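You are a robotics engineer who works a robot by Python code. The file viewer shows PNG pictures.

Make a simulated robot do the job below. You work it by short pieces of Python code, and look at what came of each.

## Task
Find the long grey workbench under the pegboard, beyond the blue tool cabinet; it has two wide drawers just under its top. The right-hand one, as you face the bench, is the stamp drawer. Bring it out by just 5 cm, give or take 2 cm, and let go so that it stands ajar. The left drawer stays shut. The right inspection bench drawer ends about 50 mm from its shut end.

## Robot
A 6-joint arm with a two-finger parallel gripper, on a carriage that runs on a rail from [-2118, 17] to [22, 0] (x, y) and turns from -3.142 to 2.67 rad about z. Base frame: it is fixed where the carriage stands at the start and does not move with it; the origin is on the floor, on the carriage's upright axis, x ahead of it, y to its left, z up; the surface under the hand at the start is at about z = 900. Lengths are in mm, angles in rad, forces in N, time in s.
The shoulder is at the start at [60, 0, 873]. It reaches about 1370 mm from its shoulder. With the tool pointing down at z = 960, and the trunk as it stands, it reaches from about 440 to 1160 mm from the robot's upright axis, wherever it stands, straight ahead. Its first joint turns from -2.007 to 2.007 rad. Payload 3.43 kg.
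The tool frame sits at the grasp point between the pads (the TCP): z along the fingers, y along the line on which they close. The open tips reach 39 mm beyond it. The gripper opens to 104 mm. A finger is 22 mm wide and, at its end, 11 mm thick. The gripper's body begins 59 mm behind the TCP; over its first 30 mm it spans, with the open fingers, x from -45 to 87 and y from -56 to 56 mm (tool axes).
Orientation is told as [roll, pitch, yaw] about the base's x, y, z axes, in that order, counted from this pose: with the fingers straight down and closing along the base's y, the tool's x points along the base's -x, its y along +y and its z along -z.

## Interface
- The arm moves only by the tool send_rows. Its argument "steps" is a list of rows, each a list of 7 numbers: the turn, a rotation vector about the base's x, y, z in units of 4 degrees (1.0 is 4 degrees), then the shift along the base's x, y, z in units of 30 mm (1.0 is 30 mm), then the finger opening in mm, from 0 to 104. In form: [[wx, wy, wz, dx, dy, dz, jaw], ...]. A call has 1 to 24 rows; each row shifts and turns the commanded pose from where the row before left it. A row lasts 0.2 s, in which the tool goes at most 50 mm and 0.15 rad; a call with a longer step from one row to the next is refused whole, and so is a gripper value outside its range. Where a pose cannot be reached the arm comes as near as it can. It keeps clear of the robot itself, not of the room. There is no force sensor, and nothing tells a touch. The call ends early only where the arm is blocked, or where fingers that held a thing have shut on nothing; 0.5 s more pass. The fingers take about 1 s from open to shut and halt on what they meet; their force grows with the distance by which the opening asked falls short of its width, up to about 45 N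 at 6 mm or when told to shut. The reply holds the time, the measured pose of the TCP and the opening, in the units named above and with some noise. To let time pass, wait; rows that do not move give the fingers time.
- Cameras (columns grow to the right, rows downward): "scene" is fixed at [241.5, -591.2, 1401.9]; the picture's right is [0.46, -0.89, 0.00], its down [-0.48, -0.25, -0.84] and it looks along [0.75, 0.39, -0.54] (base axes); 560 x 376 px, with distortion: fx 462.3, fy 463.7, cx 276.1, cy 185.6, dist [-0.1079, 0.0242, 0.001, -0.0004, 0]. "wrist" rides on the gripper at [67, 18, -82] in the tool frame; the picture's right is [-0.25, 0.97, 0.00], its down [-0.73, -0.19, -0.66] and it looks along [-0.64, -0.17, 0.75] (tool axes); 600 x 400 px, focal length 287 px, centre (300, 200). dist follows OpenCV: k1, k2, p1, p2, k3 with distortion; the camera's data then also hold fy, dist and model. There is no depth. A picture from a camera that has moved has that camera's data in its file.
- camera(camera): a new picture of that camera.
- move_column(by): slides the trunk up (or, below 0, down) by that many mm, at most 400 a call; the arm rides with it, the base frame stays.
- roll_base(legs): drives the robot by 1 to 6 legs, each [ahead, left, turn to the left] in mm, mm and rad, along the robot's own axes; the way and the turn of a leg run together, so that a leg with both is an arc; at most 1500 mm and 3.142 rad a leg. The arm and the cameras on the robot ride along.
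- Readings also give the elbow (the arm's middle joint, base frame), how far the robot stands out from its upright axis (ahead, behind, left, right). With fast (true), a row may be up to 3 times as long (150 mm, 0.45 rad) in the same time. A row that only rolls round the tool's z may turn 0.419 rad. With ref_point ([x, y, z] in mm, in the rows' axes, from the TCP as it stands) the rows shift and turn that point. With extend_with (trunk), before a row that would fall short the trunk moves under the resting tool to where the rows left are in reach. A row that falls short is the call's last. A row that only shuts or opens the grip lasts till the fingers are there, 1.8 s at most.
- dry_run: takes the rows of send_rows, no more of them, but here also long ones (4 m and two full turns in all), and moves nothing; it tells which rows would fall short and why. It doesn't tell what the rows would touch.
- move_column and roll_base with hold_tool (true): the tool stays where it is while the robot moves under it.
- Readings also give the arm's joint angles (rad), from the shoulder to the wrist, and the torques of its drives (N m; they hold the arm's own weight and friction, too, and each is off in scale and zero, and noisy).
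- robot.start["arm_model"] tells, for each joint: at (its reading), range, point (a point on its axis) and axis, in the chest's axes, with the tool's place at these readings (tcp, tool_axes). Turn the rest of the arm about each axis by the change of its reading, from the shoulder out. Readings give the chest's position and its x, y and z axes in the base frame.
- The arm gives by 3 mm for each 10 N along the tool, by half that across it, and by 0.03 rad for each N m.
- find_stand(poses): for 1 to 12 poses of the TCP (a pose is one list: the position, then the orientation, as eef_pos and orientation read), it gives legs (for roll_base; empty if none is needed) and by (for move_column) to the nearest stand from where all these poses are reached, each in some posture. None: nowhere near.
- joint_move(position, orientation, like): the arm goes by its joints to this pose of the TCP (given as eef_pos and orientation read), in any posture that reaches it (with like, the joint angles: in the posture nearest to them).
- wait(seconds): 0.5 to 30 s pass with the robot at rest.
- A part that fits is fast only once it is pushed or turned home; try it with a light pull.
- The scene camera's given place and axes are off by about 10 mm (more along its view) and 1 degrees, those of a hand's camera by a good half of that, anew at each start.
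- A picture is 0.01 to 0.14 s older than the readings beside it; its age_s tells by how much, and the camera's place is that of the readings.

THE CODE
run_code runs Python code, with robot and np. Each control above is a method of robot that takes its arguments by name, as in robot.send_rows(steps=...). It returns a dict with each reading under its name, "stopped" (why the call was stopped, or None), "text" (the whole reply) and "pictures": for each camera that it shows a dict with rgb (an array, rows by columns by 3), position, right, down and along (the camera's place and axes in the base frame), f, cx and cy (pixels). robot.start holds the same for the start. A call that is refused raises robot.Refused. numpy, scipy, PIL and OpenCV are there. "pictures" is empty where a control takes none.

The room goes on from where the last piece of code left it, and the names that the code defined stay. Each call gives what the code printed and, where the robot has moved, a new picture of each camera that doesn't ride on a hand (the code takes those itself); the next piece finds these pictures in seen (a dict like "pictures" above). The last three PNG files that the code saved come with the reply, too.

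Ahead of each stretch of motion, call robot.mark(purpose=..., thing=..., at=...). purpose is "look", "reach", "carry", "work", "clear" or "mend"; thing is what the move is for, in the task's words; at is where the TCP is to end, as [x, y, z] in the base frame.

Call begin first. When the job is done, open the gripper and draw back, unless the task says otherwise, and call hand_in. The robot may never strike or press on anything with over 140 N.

Request:
begin()

```text
The code runs in /workdir/runs/start0.
time_s: 0.0
eef_pos: [988.5, -3.0, 1113.1]
orientation: [-0.001, -0.001, 0.0]
opening: 104.1
joint angles: [0.003, 0.679, 0.0, 1.105, 0.0, 1.358, -0.003]
joint torques: [-1.19, -62.34, 0.48, -17.93, 0.3, -0.25, 0.48]
elbow: [527.7, -0.5, 1377.4]
trunk travel left (down, up): [-488.0, 502.0]
robot x, y, heading: [-0.6, 2.8, 0.002]
stands out: [1034.0, 2349.0, 407.0, 247.0]
chest position: [-1.2, 0.5, 872.5]
chest axes: [[1.0, 0.0, 0.0], [0.0, 1.0, 0.0], [0.0, 0.0, 1.0]]
at 0 s; pictures: scene
```

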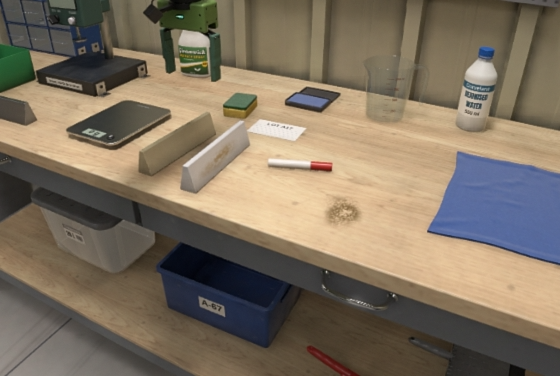

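```python
from PIL import Image
import pprint
s=robot.start
for k,v in s.items():
    if k not in('pictures','text'): pprint.pprint((k,v))
print(s['text'])
def save(p,name,sc=2):
    im=Image.fromarray(np.asarray(p['rgb']).astype('uint8'))
    im.resize((im.width*sc,im.height*sc),Image.LANCZOS).save(name)
r=robot.camera(camera='scene');ps=r['pictures']['scene'];save(ps,'scene.png',3)
print({k:v for k,v in ps.items() if k!='rgb'})
r=robot.camera(camera='wrist');pw=r['pictures']['wrist'];save(pw,'wrist.png')
print({k:v for k,v in pw.items() if k!='rgb'})
```

```text
('stopped', None)
('time_s', 0.0)
('eef_pos', [988.5, -3.0, 1113.1])
('orientation', [-0.001, -0.001, 0.0])
('opening', 104.1)
('joint angles', [0.003, 0.679, 0.0, 1.105, 0.0, 1.358, -0.003])
('joint torques', [-1.19, -62.34, 0.48, -17.93, 0.3, -0.25, 0.48])
('elbow', [527.7, -0.5, 1377.4])
('trunk travel left (down, up)', [-488.0, 502.0])
('robot x, y, heading', [-0.6, 2.8, 0.002])
('stands out', [1034.0, 2349.0, 407.0, 247.0])
('chest position', [-1.2, 0.5, 872.5])
('chest axes', [[1.0, 0.0, 0.0], [0.0, 1.0, 0.0], [0.0, 0.0, 1.0]])
('arm_model',
 {'at': [0.00401, 0.67876, 0.0, 1.10549, 0.0, 1.35734, -0.00384],
  'axis': [[0.0, 0.0, -1.0],
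           [0.004, 1.0, 0.0],
           [0.0, 0.0, 0.0],
           [0.004, 1.0, 0.0],
           [0.9773, -0.0039, -0.2119],
           [0.0039, 1.0, -0.0001],
           [0.0, -0.0001, -1.0]],
  'point': [[60.0, 0.0, -100.0],
            [60.0, 0.0, 0.0],
            [190.0, -0.5, 161.1],
            [529.3, -1.9, 507.9],
            [683.0, -2.5, 522.1],
            [988.7, -3.7, 455.8],
            [988.7, -3.7, 385.8]],
  'range': [[-1.95477, 1.95477],
            [-0.31416, 2.70526],
            [0.0, 0.0],
            [0.03491, 2.56563],
            [-2.86234, 2.86234],
            [-2.00713, 2.00713],
            [-3.00197, 3.00197]],
  'slides': [False, False, False, False, False, False, False],
  'tcp': [988.7, -3.7, 241.3],
  'tool_axes': [[-1.0, 0.0, 0.0], [0.0, 1.0, -0.0001], [0.0, -0.0001, -1.0]]})
time_s: 0.0
eef_pos: [988.5, -3.0, 1113.1]
orientation: [-0.001, -0.001, 0.0]
opening: 104.1
joint angles: [0.003, 0.679, 0.0, 1.105, 0.0, 1.358, -0.003]
joint torques: [-1.19, -62.34, 0.48, -17.93, 0.3, -0.25, 0.48]
elbow: [527.7, -0.5, 1377.4]
trunk travel left (down, up): [-488.0, 502.0]
robot x, y, heading: [-0.6, 2.8, 0.002]
stands out: [1034.0, 2349.0, 407.0, 247.0]
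chest position: [-1.2, 0.5, 872.5]
chest axes: [[1.0, 0.0, 0.0], [0.0, 1.0, 0.0], [0.0, 0.0, 1.0]]
{'position': array([ 241.5, -591.2, 1401.9]), 'right': array([ 0.4626, -0.8866,  0.    ]), 'down': array([-0.4763, -0.2485, -0.8434]), 'along': array([ 0.7478,  0.3902, -0.5372]), 'f': 462.3, 'cx': 276.1, 'cy': 185.6, 'fy': 463.7, 'dist': array([-0.1079,  0.0242,  0.001 , -0.0004,  0.    ]), 'model': 'radial', 'age_s': 0.115}
{'position': array([ 920.6,   12.9, 1197.1]), 'right': array([0.2542, 0.9672, 0.0012]), 'down': array([ 0.7301, -0.1928,  0.6556]), 'along': array([ 0.6343, -0.1658, -0.7551]), 'f': 287.3, 'cx': 300.0, 'cy': 200.0, 'age_s': 0.108}
at 0 s; pictures: scene.png, wrist.png
```

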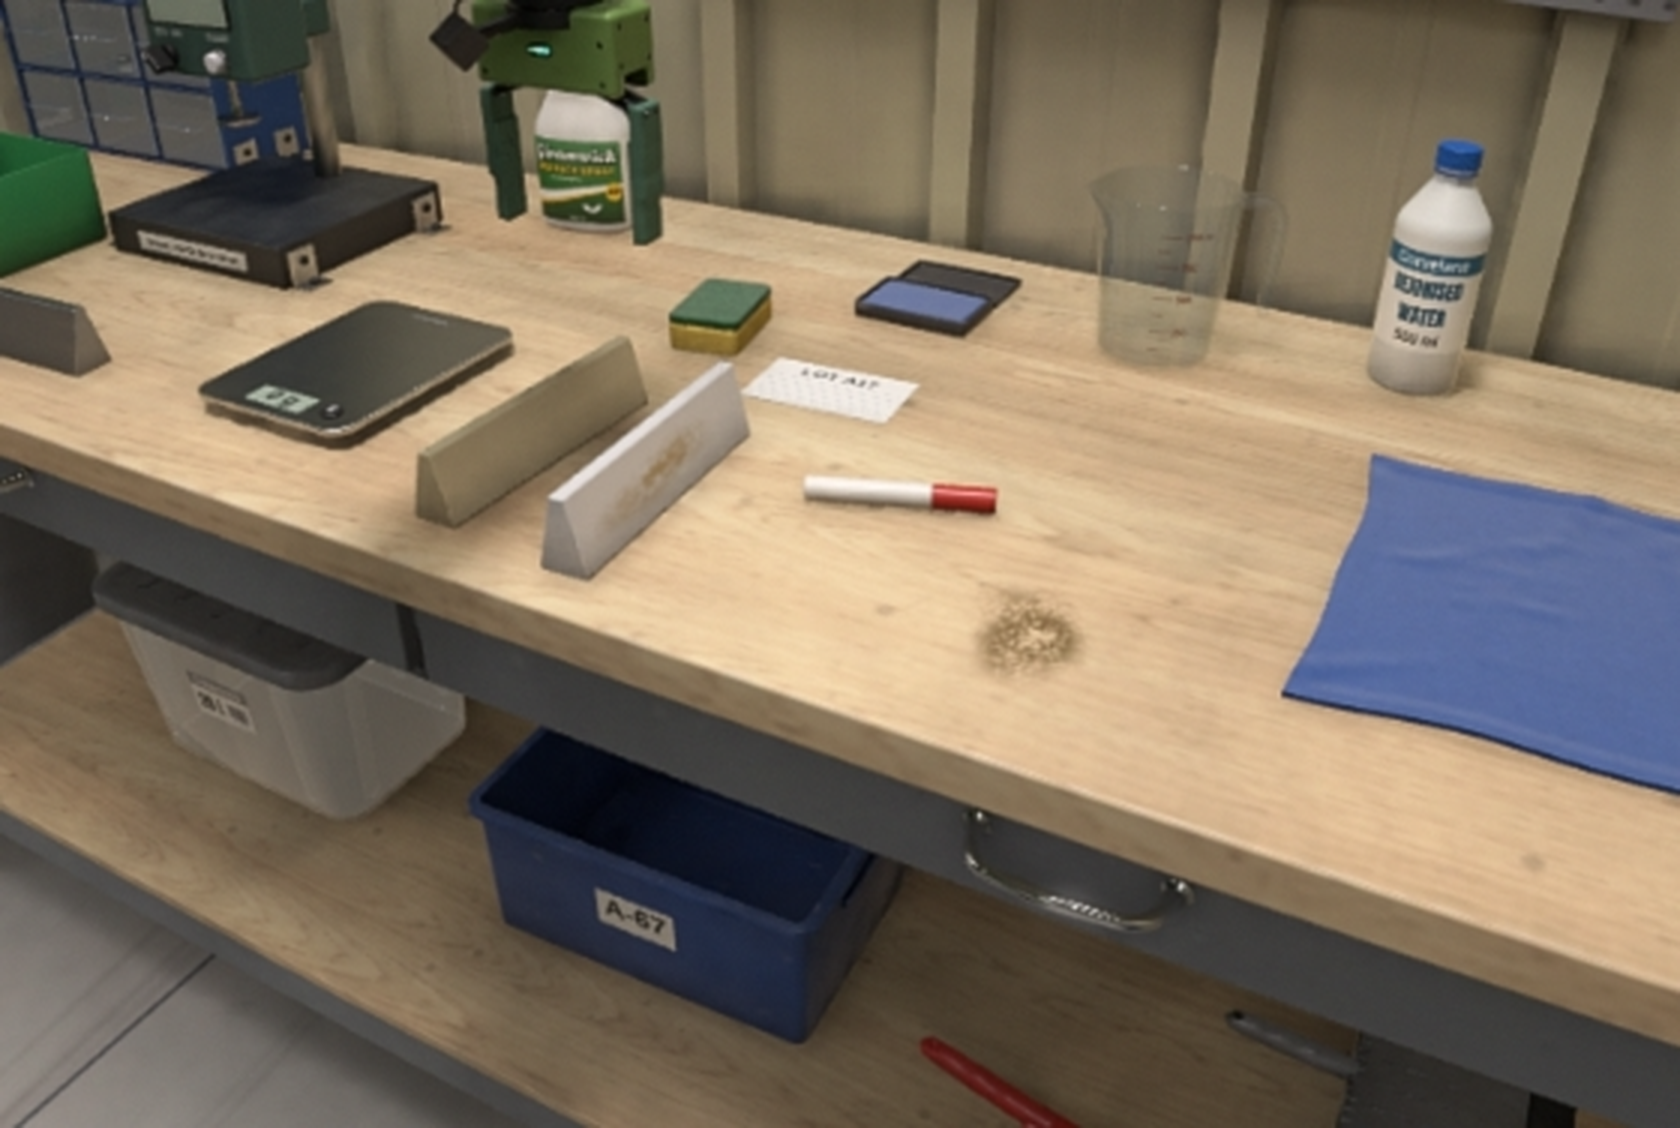

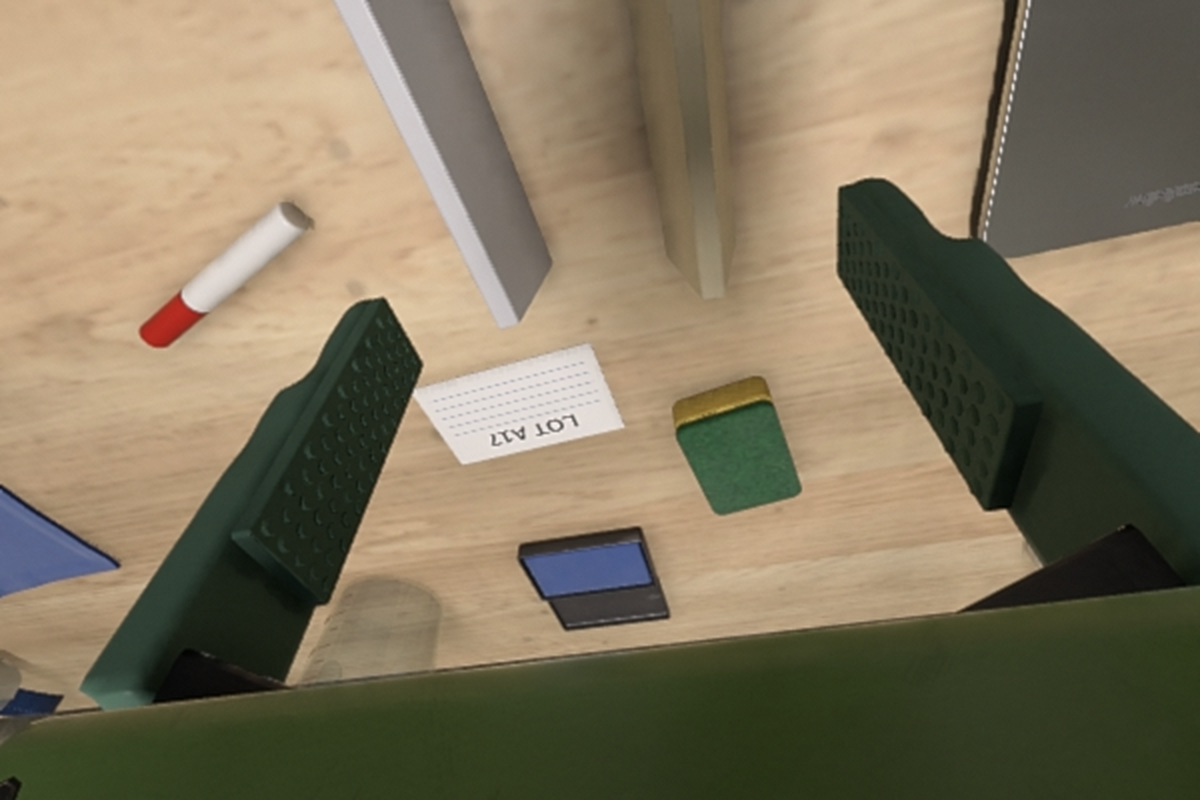

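```python
import cv2
def ray(p,u,v):
    if 'dist' in p:
        K=np.array([[p['f'],0,p['cx']],[0,p['fy'],p['cy']],[0,0,1]])
        x,y=cv2.undistortPoints(np.array([[[u,v]]],float),K,np.array(p['dist']))[0,0]
    else: x,y=(u-p['cx'])/p['f'],(v-p['cy'])/p['f']
    d=x*np.array(p['right'])+y*np.array(p['down'])+np.array(p['along'])
    return np.array(p['position']),d/np.linalg.norm(d)
def hit(p,u,v,ax,val):
    o,d=ray(p,u,v);return o+d*(val-o[ax])/d[ax]
def proj(p,P):
    q=np.array(P,float)-p['position'];c=np.array([q@p['right'],q@p['down'],q@p['along']])
    if 'dist' in p:
        K=np.array([[p['f'],0,p['cx']],[0,p['fy'],p['cy']],[0,0,1]])
        return cv2.projectPoints(c[None],np.zeros(3),np.zeros(3),K,np.array(p['dist']))[0][0,0]
    return np.array([p['cx']+p['f']*c[0]/c[2],p['cy']+p['f']*c[1]/c[2]])
def tri(rs):
    A=np.zeros((3,3));b=np.zeros(3)
    for o,d in rs:
        M=np.eye(3)-np.outer(d,d);A+=M;b+=M@o
    P=np.linalg.solve(A,b)
    return P,[np.linalg.norm(np.cross(P-o,d)) for o,d in rs]
np.set_printoptions(precision=1,suppress=True)
ims=[robot.camera(camera='scene')['pictures']['scene']['rgb'].astype(float) for i in range(8)]
avg0=np.mean(ims,0)
def crop(rgb,box,name,sc=8,g=1.0):
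    a=(255*(np.clip(rgb,0,255)/255.)**g).astype('uint8')
    im=Image.fromarray(a).crop(box);im.resize((im.width*sc,im.height*sc),Image.BICUBIC).save(name)
crop(avg0,(300,245,430,335),'h.png',10,0.7)
crop(avg0,(0,130,180,250),'h2.png',7,0.7)
S=lambda u,v:((u+.5)/3-.5,(v+.5)/3-.5)
W=lambda u,v:((u+.5)/2-.5,(v+.5)/2-.5)
for uv in [(0,425),(400,562),(900,735),(1300,865),(1679,988)]:
    print('edge',hit(ps,*S(*uv),2,900))
for a,b in [((919,384),(463,463)),((885,421),(414,390)),((779,359),(624,427)),((997,500),(150,338)),((1373,456),(119,566)),((625,338),(712,297)),((725,364),(510,325))]:
    print(tri([ray(ps,*S(*a)),ray(pw,*W(*b))]))
print('tips',proj(ps,[988.5,-3+57,1074])*3,proj(ps,[988.5,-3-57,1074])*3)
```

```text
edge [803.8 479.2 900. ]
edge [801.1  28.8 900. ]
edge [ 794.6 -347.4  900. ]
edge [ 794.5 -571.8  900. ]
edge [ 793.  -753.4  900. ]
(array([1206.4, -170.2,  901.6]), [np.float64(2.9726423252663143), np.float64(2.972642325266511)])
(array([1132. , -173.7,  901.2]), [np.float64(3.5057810637062103), np.float64(3.5057810637059794)])
(array([1197.2,  -42.6,  903. ]), [np.float64(1.1096442947461436), np.float64(1.1096442947459717)])
(array([1046.1, -303.6,  909.3]), [np.float64(2.0293269217170367), np.float64(2.0293269217172143)])
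(array([1255.8, -532.8,  900.9]), [np.float64(3.797804052315397), np.float64(3.797804052315074)])
(array([1073.3,   27.9,  957. ]), [np.float64(0.931659408377912), np.float64(0.931659408377575)])
(array([1063.4,  -71.2,  958.4]), [np.float64(1.4885064100780159), np.float64(1.4885064100781717)])
tips [513.7 223.2] [645.  247.3]
at 0 s; pictures: h.png, h2.png
```

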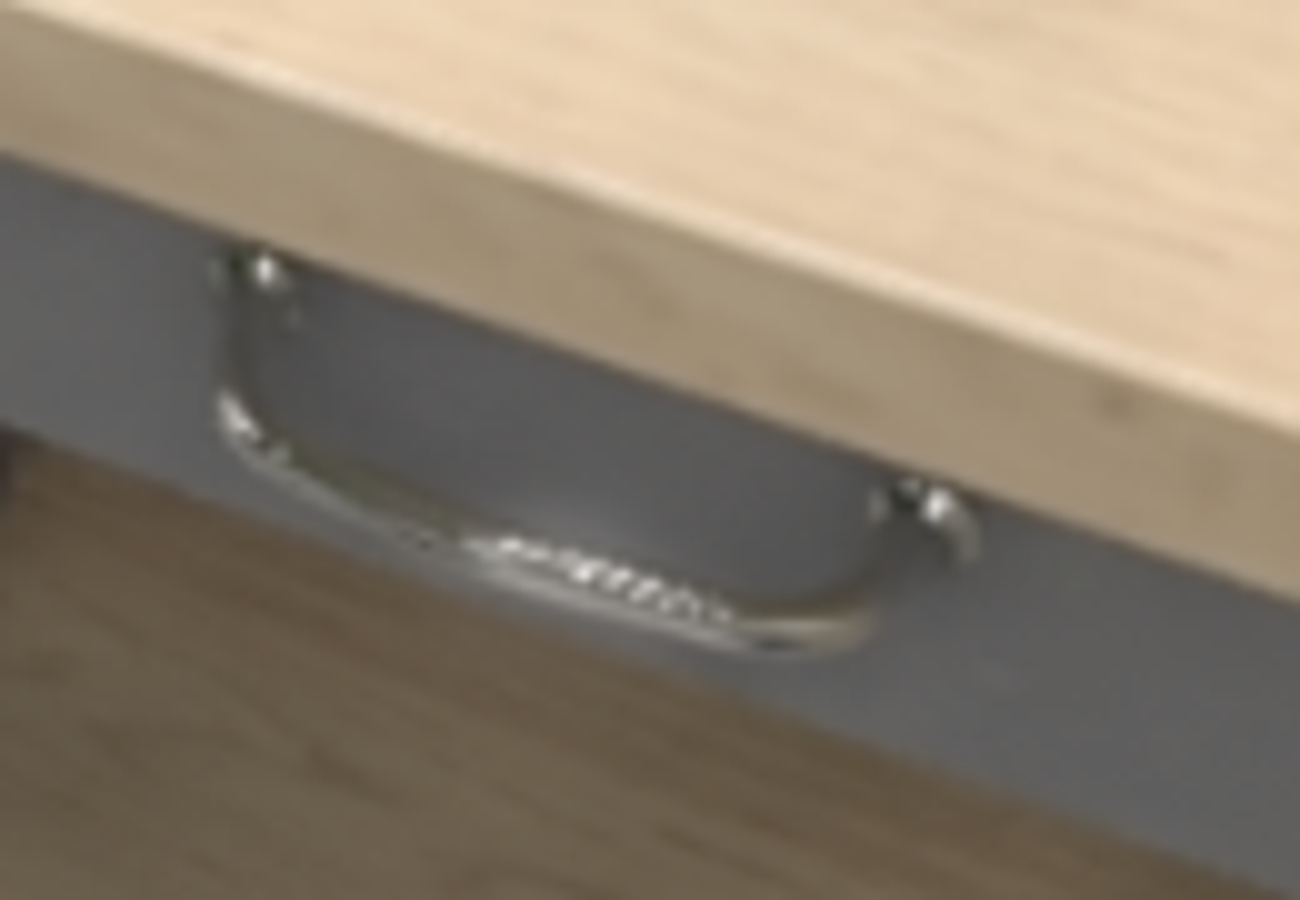

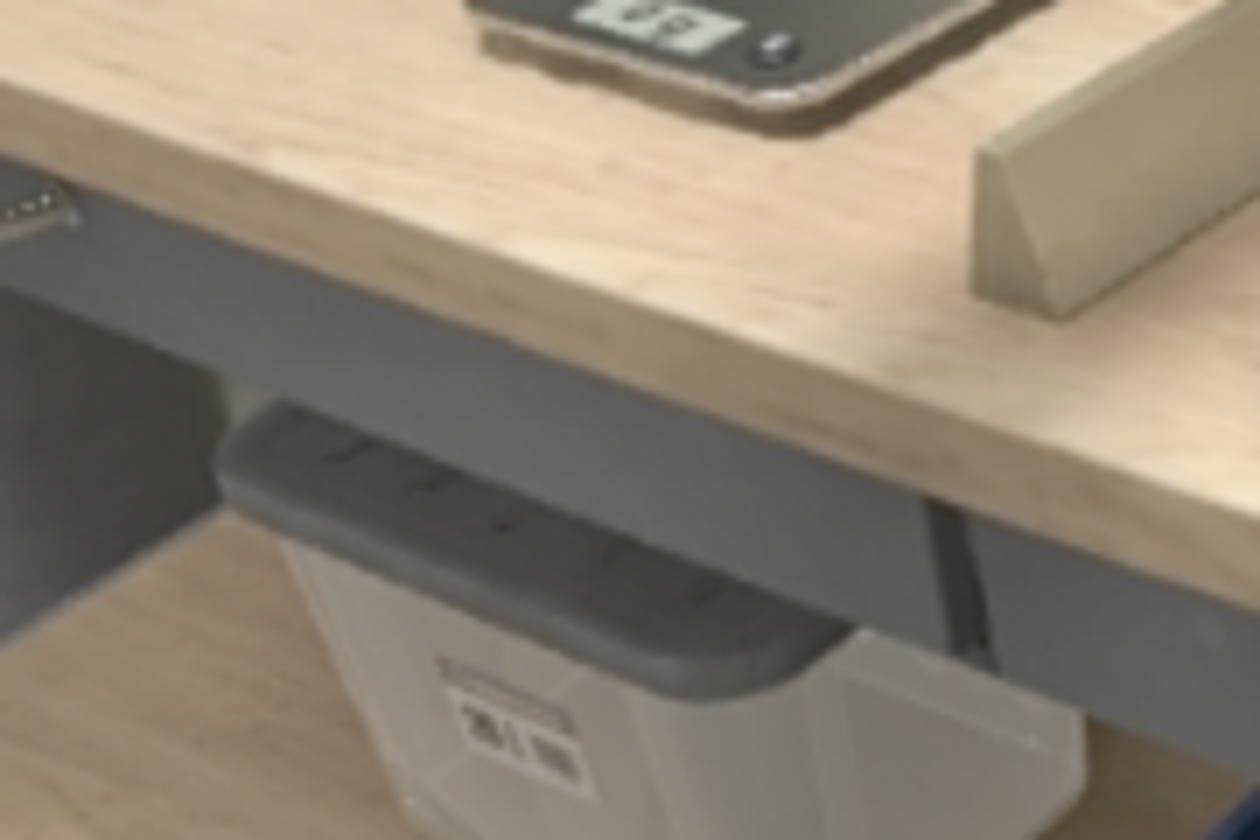

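```python
C=lambda u,v:(300+(u+.5)/10-.5,245+(v+.5)/10-.5)
print('top edge',hit(ps,*C(600,195),2,900),'lower',hit(ps,*C(600,365),0,795))
for xf in (810,820,830,840,850):
    a=hit(ps,*C(262,280),0,xf);b=hit(ps,*C(925,515),0,xf)
    m=hit(ps,*C(540,560),2,(a[2]+b[2])/2)
    print(xf,a,b,'mid bar',m,'bottom',hit(ps,*C(600,655),0,xf), 'gap',hit(ps,*S(415,668),0,xf))
```

```text
top edge [ 795.  -453.5  900. ] lower [ 795.  -457.3  864.3]
810 [ 810.  -392.3  843. ] [ 810.  -511.6  840.9] mid bar [ 770.6 -457.9  842. ] bottom [ 810.  -461.   782.5] gap [810.   44.7 799.1]
820 [ 820.  -388.8  833.2] [ 820.  -510.2  831.1] mid bar [ 779.9 -455.6  832.1] bottom [ 820.  -458.8  771.6] gap [820.   55.9 788.5]
830 [ 830.  -385.3  823.3] [ 830.  -508.8  821.2] mid bar [ 789.2 -453.2  822.3] bottom [ 830.  -456.5  760.8] gap [830.   67.1 777.9]
840 [ 840.  -381.8  813.5] [ 840.  -507.4  811.3] mid bar [ 798.5 -450.9  812.4] bottom [ 840.  -454.2  749.9] gap [840.   78.3 767.3]
850 [ 850.  -378.3  803.7] [ 850.  -506.   801.5] mid bar [ 807.8 -448.5  802.6] bottom [ 850.  -451.9  739. ] gap [850.   89.5 756.7]
at 0 s; pictures: none, as the robot has not moved
```

```python
from scipy.spatial.transform import Rotation as Rot, Slerp
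from scipy.optimize import least_squares
am=robot.start['arm_model'];chest=np.array(robot.start['chest position'])
R0=np.diag([-1.,1,-1])
def fk(q,pts=False):
    R=np.eye(3);t=np.zeros(3);P=[]
    for i in range(7):
        a=np.array(am['axis'][i]);p=np.array(am['point'][i])
        P.append(R@p+t+chest)
        if not a.any(): continue
        Ri=Rot.from_rotvec(a/np.linalg.norm(a)*(q[i]-am['at'][i])).as_matrix()
        t=t+R@(p-Ri@p);R=R@Ri
    out=(R@np.array(am['tcp'])+t+chest,R@R0)
    return out+(P,) if pts else out
def ik(P,R,q0):
    def f(q):
        p,r=fk(q);return np.r_[(p-P)/200,Rot.from_matrix(r@R.T).as_rotvec(),q[2]]
    s=least_squares(f,q0);return s.x,s.cost
def Rgoal(side,tilt):
    z=np.array([np.cos(tilt),0,-np.sin(tilt)]);x=np.array([0,side,0.]);return np.c_[x,np.cross(z,x),z]
def bez(ps_,t):
    ps_=[np.array(p,float) for p in ps_]
    while len(ps_)>1: ps_=[a*(1-t)+b*t for a,b in zip(ps_[:-1],ps_[1:])]
    return ps_[0]
P0=np.array(robot.start['eef_pos'])
np.set_printoptions(precision=2,suppress=True,linewidth=160)
for side in(1,-1):
  for tilt in (0,np.radians(20)):
    Rg=Rgoal(side,tilt);Pg=np.array([790,-453,822])-Rg[:,2]*110
    sl=Slerp([0,1],Rot.from_matrix([R0,Rg]));q=np.array(am['at'])
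    print(side,tilt,Pg)
    for t in np.linspace(0,1,21)[1:]:
        P=bez([P0,[690,-330,1090],Pg],t);q,c=ik(P,sl(t).as_matrix(),q)
        if round(t*20)%2==0: print('  ',P.round(),q,round(c,5))
```

```text
1 0 [ 680. -453.  822.]
   [ 932.  -66. 1106.] [ 0.11  0.56 -0.    1.37  0.14  1.1  -0.04] 0.0
   [ 881. -126. 1094.] [ 0.22  0.47 -0.    1.58  0.34  0.9  -0.16] 0.0
   [ 835. -181. 1077.] [ 0.34  0.42  0.    1.75  0.61  0.75 -0.37] 0.0
   [ 796. -232. 1055.] [ 0.45  0.4   0.    1.88  0.97  0.69 -0.67] 0.0
   [ 762. -279. 1029.] [ 0.56  0.42 -0.    2.    1.34  0.71 -0.99] 0.0
   [ 734. -322.  997.] [ 0.66  0.46 -0.    2.1   1.64  0.82 -1.24] 0.0
   [ 712. -361.  961.] [ 0.73  0.53  0.    2.17  1.87  0.97 -1.42] 0.0
   [ 696. -396.  919.] [ 0.79  0.63 -0.    2.22  2.05  1.16 -1.52] 0.0
   [ 685. -426.  873.] [ 0.83  0.74  0.    2.26  2.18  1.36 -1.57] 0.0
   [ 680. -453.  822.] [ 0.84  0.87 -0.    2.26  2.3   1.56 -1.56] 0.0
1 0.3490658503988659 [ 686.63 -453.    859.62]
   [ 932.  -66. 1106.] [ 0.1   0.56  0.    1.35  0.11  1.13 -0.01] 0.0
   [ 881. -126. 1096.] [ 0.2   0.48  0.    1.55  0.25  0.95 -0.06] 0.0
   [ 836. -181. 1081.] [ 0.31  0.43  0.    1.7   0.43  0.8  -0.17] 0.0
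   [ 797. -232. 1061.] [ 0.42  0.4   0.    1.83  0.68  0.7  -0.35] 0.0
   [ 764. -279. 1038.] [ 0.52  0.4  -0.    1.93  0.98  0.64 -0.58] 0.0
   [ 737. -322. 1011.] [ 0.61  0.42 -0.    2.02  1.31  0.64 -0.84] 0.0
   [ 715. -361.  979.] [ 0.69  0.46  0.    2.1   1.62  0.7  -1.07] 0.0
   [ 700. -396.  943.] [ 0.75  0.52  0.    2.16  1.87  0.8  -1.23] 0.0
   [ 690. -426.  904.] [ 0.79  0.6   0.    2.2   2.08  0.93 -1.34] 0.0
   [ 687. -453.  860.] [ 0.82  0.7  -0.    2.23  2.25  1.08 -1.39] 0.0
-1 0 [ 680. -453.  822.]
   [ 932.  -66. 1106.] [ 0.05  0.55 -0.    1.38 -0.12  1.08 -0.12] 0.0
   [ 881. -126. 1094.] [ 0.11  0.45  0.    1.61 -0.25  0.8  -0.2 ] 0.0
   [ 835. -181. 1077.] [ 0.18  0.38  0.    1.81 -0.42  0.51 -0.22] 0.0
   [ 796. -232. 1055.] [ 0.26  0.35 -0.    1.99 -0.85  0.23  0.02] 0.0
   [ 762. -279. 1029.] [ 0.36  0.35  0.    2.13 -2.71  0.19  1.68] 0.0
   [ 734. -322.  997.] [ 0.46  0.39  0.    2.25 -3.27  0.5   2.04] 0.0
   [ 712. -361.  961.] [ 0.58  0.48 -0.    2.32 -3.48  0.83  2.  ] 0.0
   [ 696. -396.  919.] [ 0.68  0.59 -0.    2.35 -3.64  1.13  1.88] 0.0
   [ 685. -426.  873.] [ 0.77  0.73 -0.    2.33 -3.81  1.38  1.73] 0.0
   [ 680. -453.  822.] [ 0.84  0.87 -0.    2.26 -3.98  1.56  1.58] 0.0
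-1 0.3490658503988659 [ 686.63 -453.    859.62]
   [ 932.  -66. 1106.] [ 0.06  0.56  0.    1.36 -0.09  1.12 -0.16] 0.0
   [ 881. -126. 1096.] [ 0.12  0.46  0.    1.57 -0.17  0.88 -0.29] 0.0
   [ 836. -181. 1081.] [ 0.19  0.4   0.    1.75 -0.25  0.64 -0.42] 0.0
   [ 797. -232. 1061.] [ 0.27  0.36 -0.    1.9  -0.32  0.38 -0.56] 0.0
   [ 764. -279. 1038.] [ 0.37  0.34 -0.    2.03 -0.36  0.12 -0.72] 0.0
   [ 737. -322. 1011.] [ 0.47  0.36 -0.    2.14 -0.53 -0.15 -0.77] 0.0
   [ 715. -361.  979.] [ 0.57  0.41  0.    2.21 -0.59 -0.42 -0.93] 0.0
   [ 700. -396.  943.] [ 0.66  0.49 -0.    2.25 -0.67 -0.67 -1.09] 0.0
   [ 690. -426.  904.] [ 0.75  0.58  0.    2.26 -0.78 -0.89 -1.24] 0.0
   [ 687. -453.  860.] [ 0.82  0.7  -0.    2.23 -0.89 -1.08 -1.39] 0.0
at 0 s; pictures: none, as the robot has not moved
```

```python
def ease(n,k=3):
    w=np.ones(n)
    for i in range(min(k,n//2)): w[i]=w[-1-i]=(i+1)/(k+1)
    return np.cumsum(w)/w.sum()
def mkrows(ctrl,Ra,Rb,ja,jb,n,k=3):
    sl=Slerp([0,1],Rot.from_matrix([Ra,Rb]));rows=[];Pp=np.array(ctrl[0],float);Rp=Ra
    for t in np.clip(ease(n,k),0,1):
        P=bez(ctrl,t);R=sl(t).as_matrix()
        w=np.degrees(Rot.from_matrix(R@Rp.T).as_rotvec())/4
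        rows.append([float(x) for x in (*w,*((P-Pp)/30),ja+(jb-ja)*t)]);Pp,Rp=P,R
    return rows
def Rof(r): return Rot.from_euler('xyz',r['orientation']).as_matrix()@R0
Rg=Rgoal(1,0);Pg=np.array([690,-453,822.])
rows=mkrows([P0,[680,-330,1090],Pg],R0,Rg,104,44,20)
d=robot.dry_run(steps=rows);print(d['text'])
```

```text
would fall short: row 5, 6, 7, 8, 9, 10, 11, 12, 13, 14, 15, 16, 17, 18, 19, 20 (row 5: the arm would meet the robot's body; short by 16.0 mm and 0.035 rad; no clear posture reaches the last pose from here; with extend_with the robot looks for a place from which the rows are in reach)
at 0 s; pictures: scene
```

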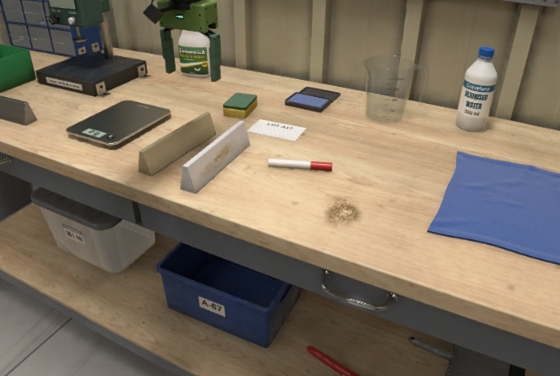

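```python
def ori(R): return [float(x) for x in Rot.from_matrix(R@R0.T).as_euler('xyz')]
for side in (1,-1):
  for tl in (0,20,40):
    R=Rgoal(side,np.radians(tl));H=np.array([790,-453,822.])
    poses=[[*map(float,H-R[:,2]*d-np.array([e,0,0])),*ori(R)] for d,e in((100,0),(20,0),(20,50),(110,50))]
    try: print(side,tl,robot.find_stand(poses=poses)['text'])
    except Exception as e: print(e)
    rows=mkrows([P0,[680,-330,1090],poses[0][:3]],R0,R,104,44,20)
    print('    ',robot.dry_run(steps=rows)['text'])
for dv in ([-400,0,0],[0,-450,0],[0,450,0],[-300,-450,-290]):
    rows=mkrows([P0,P0+dv],R0,R0,104,104,20,0)
    print(dv,robot.dry_run(steps=rows)['text'])
```

```text
1 0 legs: [[0.0, 0.0, -0.524]]
by: 100.0
     would fall short: row 5, 6, 7, 8, 9, 10, 11, 12, 13, 14, 15, 16, 17, 18, 19, 20 (row 5: the arm would meet the robot's body; short by 16.0 mm and 0.035 rad; no clear posture reaches the last pose from here; with extend_with the robot looks for a place from which the rows are in reach)
1 20 legs: [[0.0, 0.0, 0.524]]
by: 100.0
     would fall short: row 5, 6, 7, 8, 9, 10, 11, 12, 13, 14, 15, 16, 17, 18, 19, 20 (row 5: the arm would meet the robot's body; short by 6.0 mm and 0.017 rad; no clear posture reaches the last pose from here; with extend_with the robot looks for a place from which the rows are in reach)
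1 40 legs: [[0.0, 0.0, -0.524]]
by: 100.0
     would fall short: row 6, 7, 8, 9, 10, 11, 12, 13, 14, 15, 16, 17, 18, 19, 20 (row 6: the arm would meet the robot's body; short by 36.0 mm and 0.087 rad; no clear posture reaches the last pose from here; with extend_with the robot looks for a place from which the rows are in reach)
-1 0 legs: [[0.0, 0.0, -0.524]]
by: 100.0
     would fall short: row 8, 9, 10, 11, 12, 13, 14, 15, 16, 17, 18, 19, 20 (row 8: the arm would meet the robot's body; short by 33.0 mm and 0.105 rad; no clear posture reaches the last pose from here; with extend_with the robot looks for a place from which the rows are in reach)
-1 20 legs: [[0.0, 0.0, 0.524]]
by: 100.0
     would fall short: row 7, 8, 9, 10, 11, 12, 13, 14, 15, 16, 17, 18, 19, 20 (row 7: the arm would meet the robot's body; short by 5.0 mm and 0.017 rad; no clear posture reaches the last pose from here; with extend_with the robot looks for a place from which the rows are in reach)
-1 40 legs: [[0.0, 0.0, -0.524]]
by: 100.0
     would fall short: row 7, 8, 9, 10, 11, 12, 13, 14, 15, 16, 17, 18, 19, 20 (row 7: the arm would meet the robot's body; short by 15.0 mm and 0.035 rad; no clear posture reaches the last pose from here; with extend_with the robot looks for a place from which the rows are in reach)
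[-400, 0, 0] every row is in reach
[0, -450, 0] would fall short: row 9, 10, 11, 12, 13, 14, 15, 16, 17, 18, 19, 20 (row 9: the arm would meet the robot's body; short by 14.0 mm and 0.0 rad; no clear posture reaches the last pose from here; with extend_with the robot looks for a place from which the rows are in reach)
[0, 450, 0] would fall short: row 9, 10, 11, 12, 13, 14, 15, 16, 17, 18, 19, 20 (row 9: the arm would meet the robot's body; short by 7.0 mm and 0.0 rad; no clear posture reaches the last pose from here; with extend_with the robot looks for a place from which the rows are in reach)
[-300, -450, -290] would fall short: row 8, 9, 10, 11, 12, 13, 14, 15, 16, 17, 18, 19, 20 (row 8: the arm would meet the robot's body; short by 19.0 mm and 0.0 rad; no clear posture reaches the last pose from here; with extend_with the robot looks for a place from which the rows are in reach)
at 0 s; pictures: scene
```

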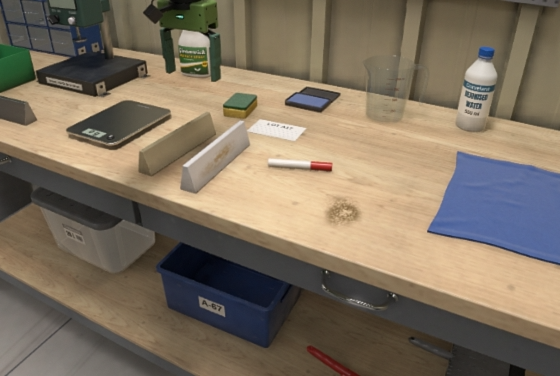

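```python
for p in ([988,-150,1113],[988,-250,1113],[988,-450,1113],[988,450,1113],[700,-450,1113],[700,-450,822],[500,-700,1113],[0,-900,1113],[800,0,822],[700,-450,1400]):
    print(p,robot.find_stand(poses=[[*p,0,0,0]])['text'].replace('\n',' '))
for p in ([690,-453,822],[770,-453,822],[640,-453,822]):
    print(p,robot.find_stand(poses=[[*p,*ori(Rg)]])['text'].replace('\n',' '))
# the same job as seen from a carriage turned by th (emulated by turning the goal)
for th in (-0.524,-0.6,-0.7,-0.75):
    Z=Rot.from_euler('z',-th).as_matrix()
    for dz in (0,-100):
        G=lambda x:Z@np.array([x,-453,822.+dz])
        rows=mkrows([P0,[800,0,1090],G(690)],R0,Z@Rg,104,44,16,0)+mkrows([G(690),G(775)],Z@Rg,Z@Rg,44,44,3,0)+mkrows([G(775),G(640)],Z@Rg,Z@Rg,44,44,4,0)
        print(th,dz,robot.dry_run(steps=rows)['text'])
```

```text
[988, -150, 1113] legs: [[17.9, -0.1, 0.0]] by: 400.0
[988, -250, 1113] legs: [[17.9, -0.1, 0.0]] by: 400.0
[988, -450, 1113] legs: [[17.9, -0.1, 0.0], [0.0, 0.0, -0.262]] by: 400.0
[988, 450, 1113] legs: [[17.9, -0.1, 0.0], [0.0, 0.0, 0.262]] by: 400.0
[700, -450, 1113] legs: [[0.0, 0.0, -0.262]] by: 100.0
[700, -450, 822] legs: [[0.0, 0.0, -0.262]] by: 100.0
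[500, -700, 1113] legs: [[0.0, 0.0, 0.262]] by: 100.0
[0, -900, 1113] legs: [] by: 300.0
[800, 0, 822] legs: [] by: 0.0
[700, -450, 1400] legs: [[0.0, 0.0, -0.262]] by: 300.0
[690, -453, 822] legs: [[0.0, 0.0, 0.524]] by: 0.0
[770, -453, 822] legs: [[0.0, 0.0, -0.524]] by: 0.0
[640, -453, 822] legs: [[17.9, -0.1, 0.0], [0.0, 0.0, 0.262]] by: 100.0
-0.524 0 would fall short: row 10, 11, 12, 13, 14, 15, 16, 22, 23 (row 10: the arm would meet the robot's body; short by 23.0 mm and 0.122 rad; the last pose is in reach with the trunk moved by 50.0 mm; with extend_with the robot looks for a place from which the rows are in reach)
-0.524 -100 would fall short: row 10, 11, 12, 13, 14, 15, 16, 22, 23 (row 10: the arm would meet the robot's body; short by 28.0 mm and 0.105 rad; the last pose is in reach with the trunk moved by 50.0 mm; with extend_with the robot looks for a place from which the rows are in reach)
-0.6 0 would fall short: row 12, 13, 14, 15, 16, 22, 23 (row 12: the arm would meet the robot's body; short by 13.0 mm and 0.052 rad; the last pose is in reach with the trunk moved by 50.0 mm; with extend_with the robot looks for a place from which the rows are in reach)
-0.6 -100 would fall short: row 12, 13, 14, 15, 16, 22, 23 (row 12: the arm would meet the robot's body; short by 17.0 mm and 0.052 rad; the last pose is in reach with the trunk moved by 50.0 mm; with extend_with the robot looks for a place from which the rows are in reach)
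-0.7 0 every row is in reach
-0.7 -100 every row is in reach
-0.75 0 every row is in reach
-0.75 -100 every row is in reach
at 0 s; pictures: scene
```

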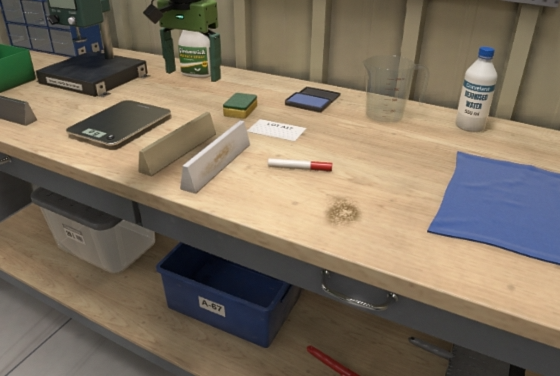

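```python
robot.mark(purpose='reach',thing='handle of the right-hand (stamp) drawer',at=[690,-453,822])
r=robot.roll_base(legs=[[0,0,-0.72]]);print(r['text'])
P1=np.array(r['eef_pos']);R1=Rof(r)
rows=mkrows([P1,[670,-540,1010],Pg],R1,Rg,104,44,19)
print(np.abs(np.linalg.norm(np.array(rows)[:,:3],axis=1)).max()*np.radians(4))
print(robot.dry_run(steps=rows+[[0,0,0,85/30,0,0,44],[0,0,0,-135/30,0,0,44]])['text'])
```

```text
time_s: 2.4
eef_pos: [736.8, -658.9, 1114.1]
orientation: [0.001, 0.0, -0.725]
opening: 104.1
joint angles: [0.003, 0.679, 0.0, 1.105, 0.0, 1.358, -0.003]
joint torques: [-1.37, -62.53, 0.6, -17.37, 0.32, -0.27, 0.59]
elbow: [391.4, -353.2, 1383.8]
trunk travel left (down, up): [-488.0, 502.0]
robot x, y, heading: [0.1, 1.1, -0.724]
stands out: [1034.0, 1856.0, 408.0, 1647.0]
chest position: [-1.1, 0.6, 872.5]
chest axes: [[0.7475, -0.6642, 0.0], [0.6642, 0.7475, -0.0001], [0.0001, 0.0, 1.0]]
0.10869948599671421
every row is in reach
at 2 s; pictures: scene
```

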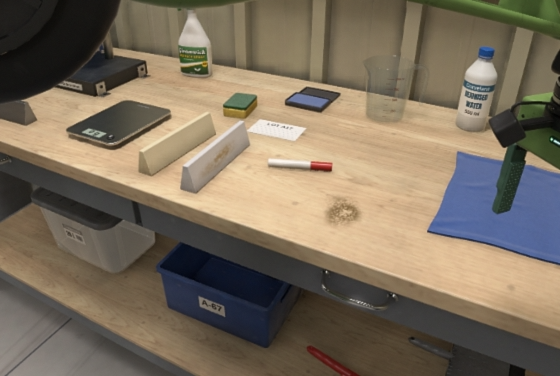

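```python
pw1=robot.camera(camera='wrist')['pictures']['wrist'];save(pw1,'wrist.png')
for P in ([790,-453,822],[830,-385,822],[830,-509,822]): print(proj(pw1,P)*2)
```

```text
[ 989.83 -333.21]
[1222.46 -480.91]
[ 931.86 -109.3 ]
at 2 s; pictures: wrist.png
```

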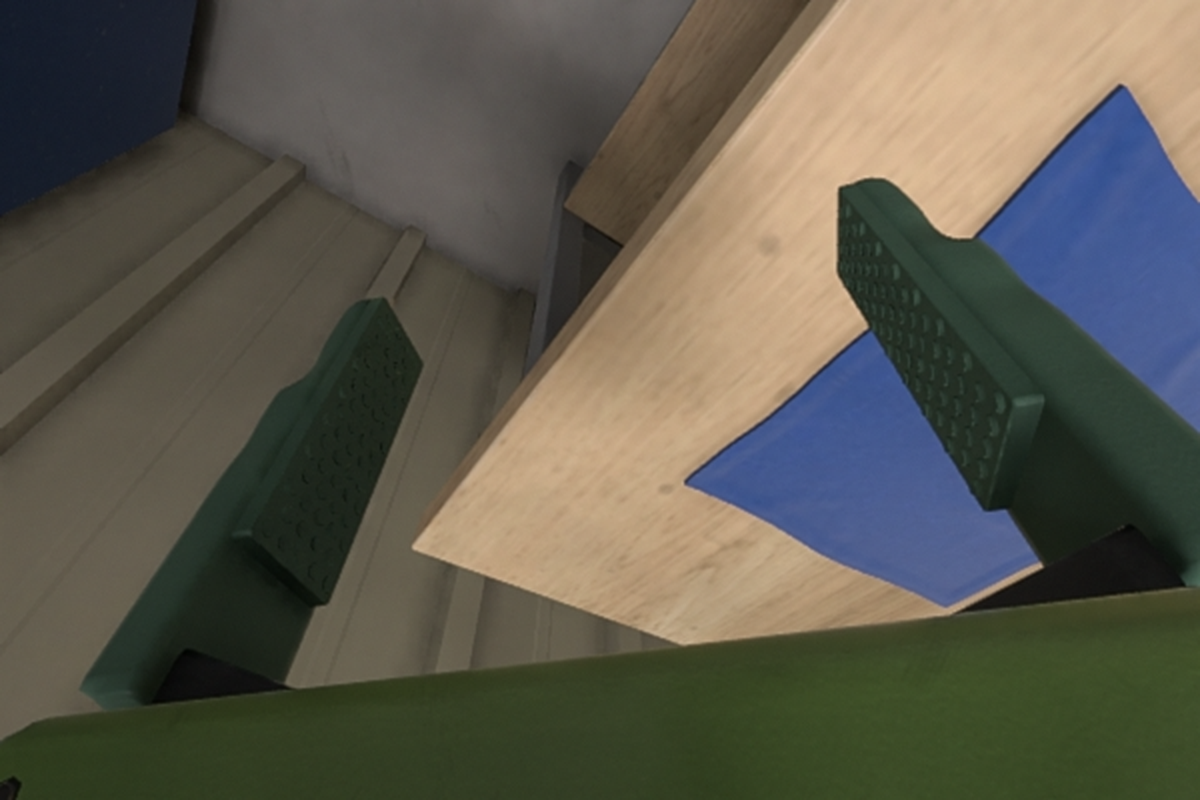

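```python
for uv in [(413,547),(850,0),(640,250)]: print('edge',hit(pw1,*W(*uv),2,900))
print('cabinet foot',hit(pw1,*W(178,118),2,0))
rows=mkrows([P1,[670,-540,1010],Pg],R1,Rg,104,44,16)
r=robot.send_rows(steps=rows);print(r['text'])
r=robot.camera(camera='wrist');pw2=r['pictures']['wrist'];save(pw2,'wrist.png')
for P in ([790,-453,822],[830,-385,822],[830,-509,822]): print(proj(pw2,P)*2)
```

```text
edge [  797.6  -1051.14   900.  ]
edge [ 803.37 -569.42  900.  ]
edge [ 796.92 -712.16  900.  ]
cabinet foot [  191.41 -1318.97     0.  ]
time_s: 6.1
eef_pos: [691.4, -453.7, 823.1]
orientation: [1.568, 0.004, -1.573]
opening: 43.6
joint angles: [0.038, 0.867, 0.0, 2.288, 2.381, 1.578, -1.576]
joint torques: [-1.3, -57.86, 0.32, -3.72, 0.2, 0.99, 0.53]
elbow: [445.7, -422.5, 1284.6]
joints allow a turn about the tool's z of: [4.538, -1.396]
trunk travel left (down, up): [-488.0, 502.0]
robot x, y, heading: [-0.0, 1.2, -0.724]
stands out: [846.0, 1856.0, 408.0, 1648.0]
chest position: [-1.2, 0.6, 872.5]
chest axes: [[0.7472, -0.6646, 0.0], [0.6646, 0.7472, 0.0], [0.0, 0.0, 1.0]]
[596.15 185.78]
[537.08 -87.35]
[630.4  275.41]
at 6 s; pictures: scene, wrist.png
```

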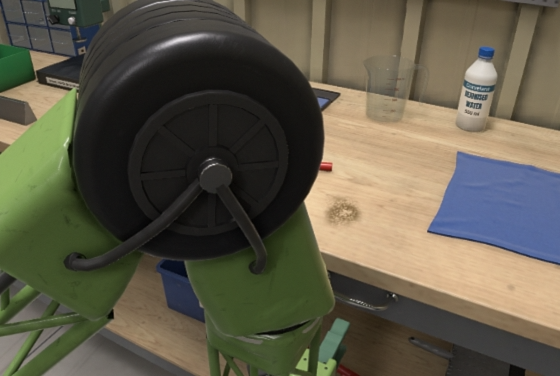

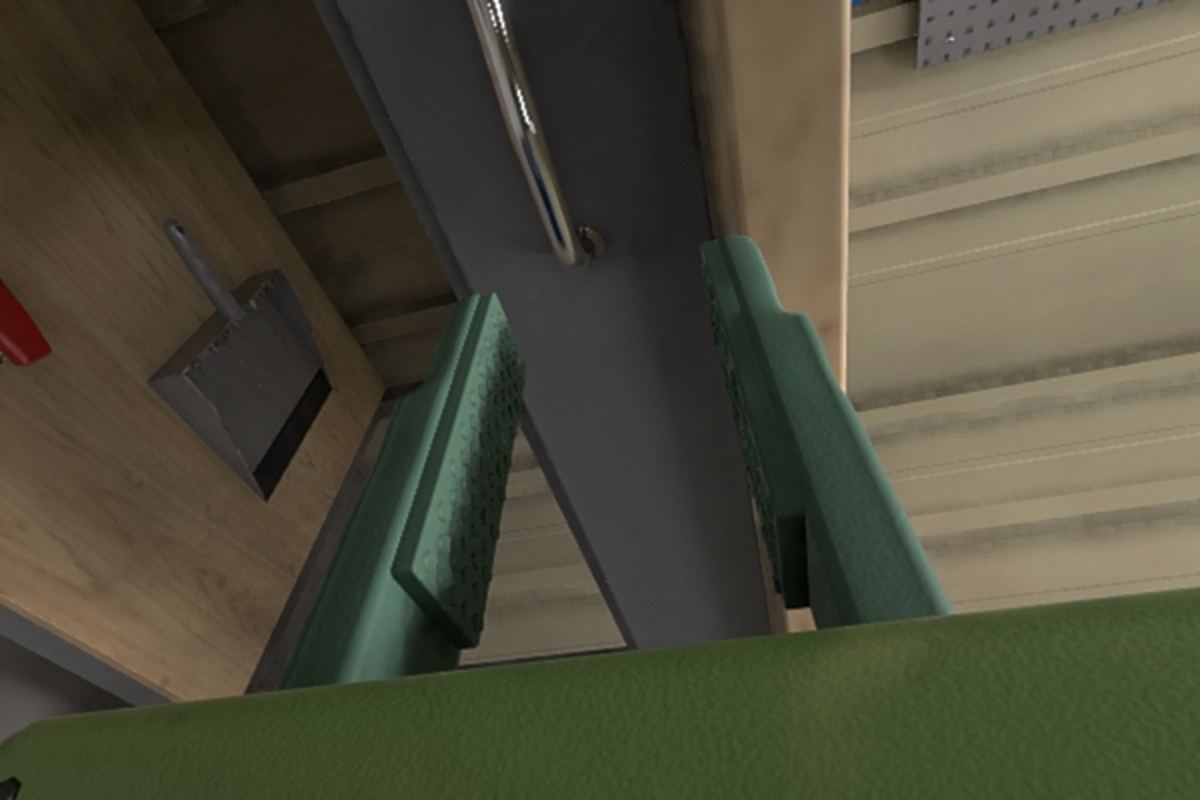

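```python
print('root',tri([ray(ps,*C(925,515)),ray(pw2,*W(588,243))]))
def planehit(p,uv1,uv2,rr):
    o,d1=ray(p,*uv1);_,d2=ray(p,*uv2);n=np.cross(d1,d2);oo,dd=rr
    return oo+dd*((o-oo)@n)/(dd@n)
for c in [(350,490),(540,562),(740,625)]:
    print('bar',planehit(pw2,W(485,0),W(545,190),ray(ps,*C(*c))))
print('bottom edge',planehit(pw2,W(313,0),W(458,298),ray(ps,*C(600,655))))
print('top lower edge',planehit(pw2,W(725,0),W(746,230),ray(ps,*C(600,365))))
print('top upper edge',planehit(pw2,W(850,0),W(846,380),ray(ps,*C(600,195))))
for uv in [(313,0),(458,298),(628,647)]: print(hit(pw2,*W(*uv),0,845))
crop(pw2['rgb'].astype(float),(220,0,340,150),'h.png',7,0.7)
sc=seen['scene'];crop(sc['rgb'].astype(float),(290,270,420,376),'h2.png',9,0.7)
for dz in(22,33,-22):
  for dy in (11,-11): print(dz,dy,(proj(sc,np.array(r['eef_pos'])+[39,dy,dz])+.5-[290,270])*9)
```

```text
root (array([ 852.26, -503.24,  802.68]), [np.float64(3.6556514746461795), np.float64(3.655651474646126)])
bar [ 808.14 -412.65  802.78]
bar [ 807.5  -448.66  802.4 ]
bar [ 810.18 -484.46  801.38]
bottom edge [ 853.51 -451.08  735.14]
top lower edge [ 792.08 -458.03  867.15]
top upper edge [ 794.33 -453.64  900.63]
[ 845.   -386.71  739.13]
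[ 845.   -507.69  738.5 ]
[ 845.   -873.73  736.77]
Traceback (most recent call last):
  File "code11", line 15, in <module>
    for dy in (11,-11): print(dz,dy,(proj(sc,np.array(r['eef_pos'])+[39,dy,dz])+.5-[290,270])*9)
                                                      ~^^^^^^^^^^^
KeyError: 'eef_pos'
at 6 s; pictures: h.png, h2.png
```

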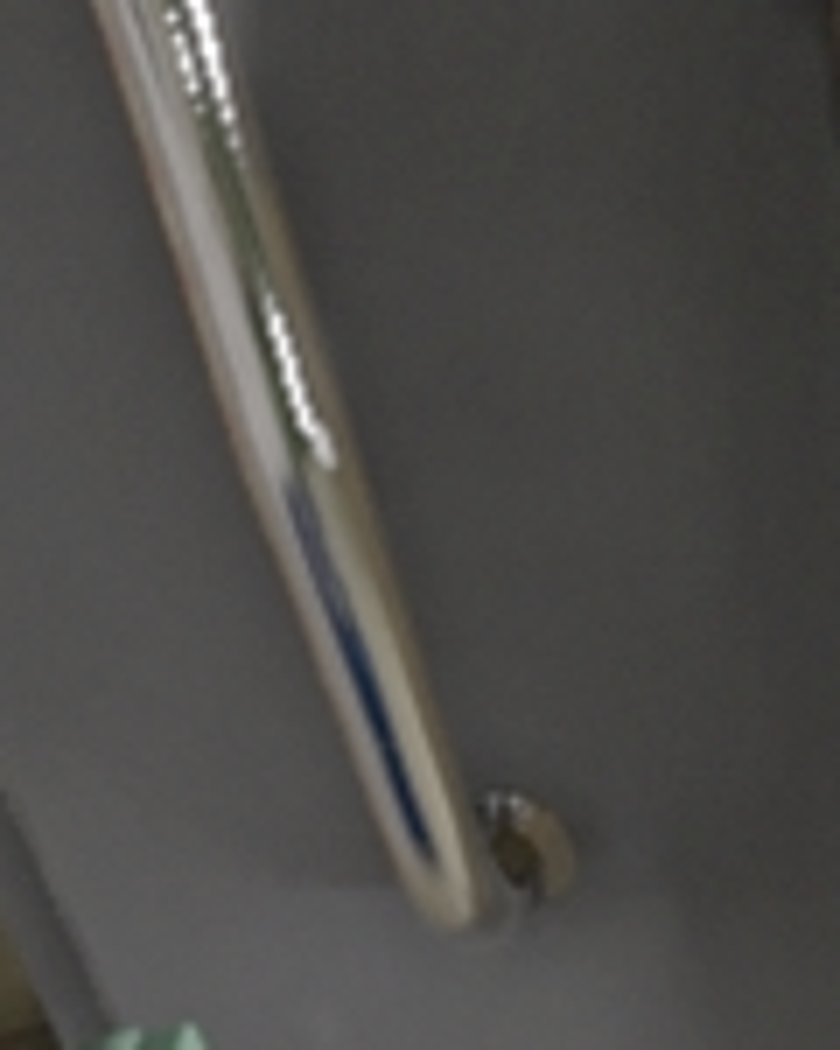

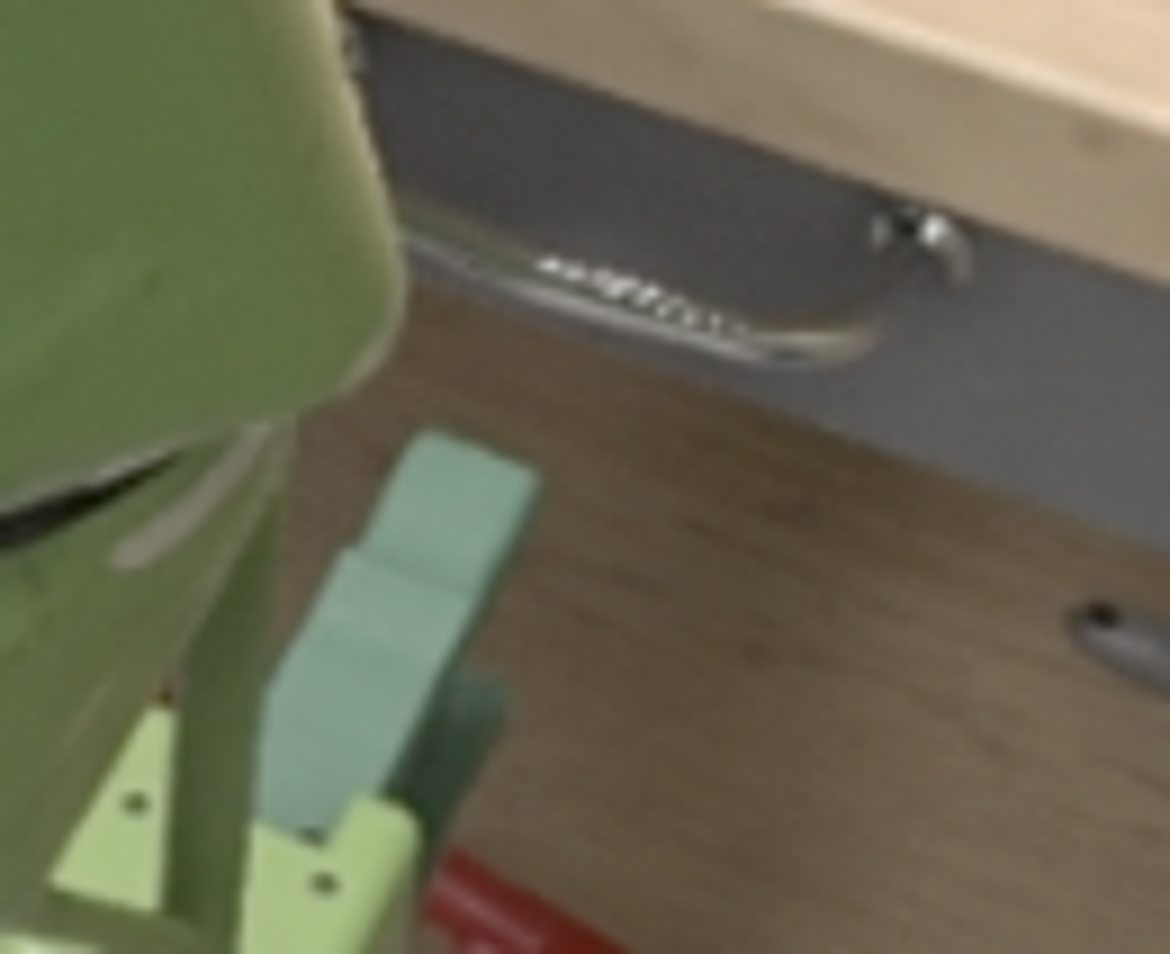

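```python
P2=np.array([691.4,-453.7,823.1])
for dz in(33,-22):
  for dy in (11,-11): print(dz,dy,(proj(sc,P2+[39,dy,dz])+.5-[290,270])*9)
for uv in [(425,428),(540,472)]: print(hit(sc,290+(uv[0]+.5)/9-.5,270+(uv[1]+.5)/9-.5,2,823.1+32.8))
for dz in(21.8,-21.8):
  for dy in (11,-11): print(dz,dy,proj(pw2,P2+[39,dy,dz])*2)
G=np.array([790,-445,802.])
rows=mkrows([P2,[725,-445,802],G],Rg,Rg,44,44,7,2)
print(robot.dry_run(steps=rows)['text'])
```

```text
33 11 [422.98 344.96]
33 -11 [542.12 388.56]
-22 11 [399.9  554.86]
-22 -11 [513.67 598.62]
[ 713.18 -449.96  855.9 ]
[ 712.95 -470.85  855.9 ]
21.8 11 [681.76 216.49]
21.8 -11 [696.51 299.35]
-21.8 11 [498.3  262.05]
-21.8 -11 [529.54 336.52]
every row is in reach
at 6 s; pictures: scene
```

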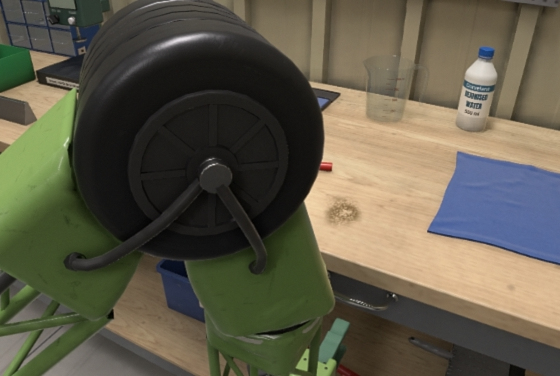

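```python
for uv,dy in [((495,293),11),((525,372),-11),((700,243),11)]:
    print('now',hit(pw2,*W(*uv),1,P2[1]+dy)-P2)
for uv,dy in [((410,575),11),((477,647),-11)]:
    print('pad rear',hit(pw2,*W(*uv),1,P2[1]+dy)-P2)
for uv,dx in [((385,298),-11),((422,365),11),((838,187),-11),((838,272),11)]:
    print('start',hit(pw,*W(*uv),0,P0[0]+dx)-P0, hit(pw,*W(*uv),1,P0[1]+(52 if uv[0]>600 else -52))-P0)
print(tri([ray(sc,290+425.5/9-.5,270+428.5/9-.5),ray(pw2,*W(750,235))]))
```

```text
now [ 24.69  11.   -20.64]
now [ 24.35 -11.   -21.65]
now [25.11 11.   23.96]
pad rear [-43.84  11.   -22.  ]
pad rear [-42.97 -11.   -22.29]
start [-11.   -52.89 -37.46] [-11.74 -52.   -35.89]
start [ 11.   -54.36 -39.09] [  8.35 -52.   -34.95]
start [-11.    53.05 -37.34] [-12.61  52.   -33.91]
start [ 11.    53.85 -39.43] [  7.15  52.   -33.41]
(array([ 716.19, -446.7 ,  855.48]), [np.float64(3.4062147982458155), np.float64(3.4062147982457676)])
at 6 s; pictures: none, as the robot has not moved
```

```python
G=np.array([809,-440,802.])
robot.mark(purpose='reach',thing='handle of the right-hand (stamp) drawer',at=G.tolist())
r=robot.send_rows(steps=mkrows([P2,[730,-440,802],G],Rg,Rg,44,40,7,2));print(r['text'])
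pw3=robot.camera(camera='wrist')['pictures']['wrist'];save(pw3,'wrist.png')
for P in ([808,-440,802],[808,-470,802],[852,-501,802]): print(proj(pw3,P)*2)
```

```text
time_s: 7.9
eef_pos: [807.1, -440.5, 800.8]
orientation: [1.569, 0.005, -1.571]
opening: 40.3
joint angles: [-0.096, 0.922, 0.0, 2.1, 2.508, 1.471, -1.496]
joint torques: [-1.08, -63.15, 0.74, -5.9, 0.53, 1.17, 0.34]
elbow: [511.3, -377.6, 1253.6]
joints allow a turn about the tool's z of: [4.363, -1.396]
trunk travel left (down, up): [-488.0, 502.0]
robot x, y, heading: [-0.0, 1.2, -0.726]
stands out: [924.0, 1856.0, 407.0, 1648.0]
chest position: [-1.2, 0.6, 872.6]
chest axes: [[0.7472, -0.6646, 0.0], [0.6646, 0.7472, 0.0], [0.0, 0.0, 1.0]]
[606.69 387.94]
[640.27 488.2 ]
[654.41 442.19]
at 8 s; pictures: scene, wrist.png
```

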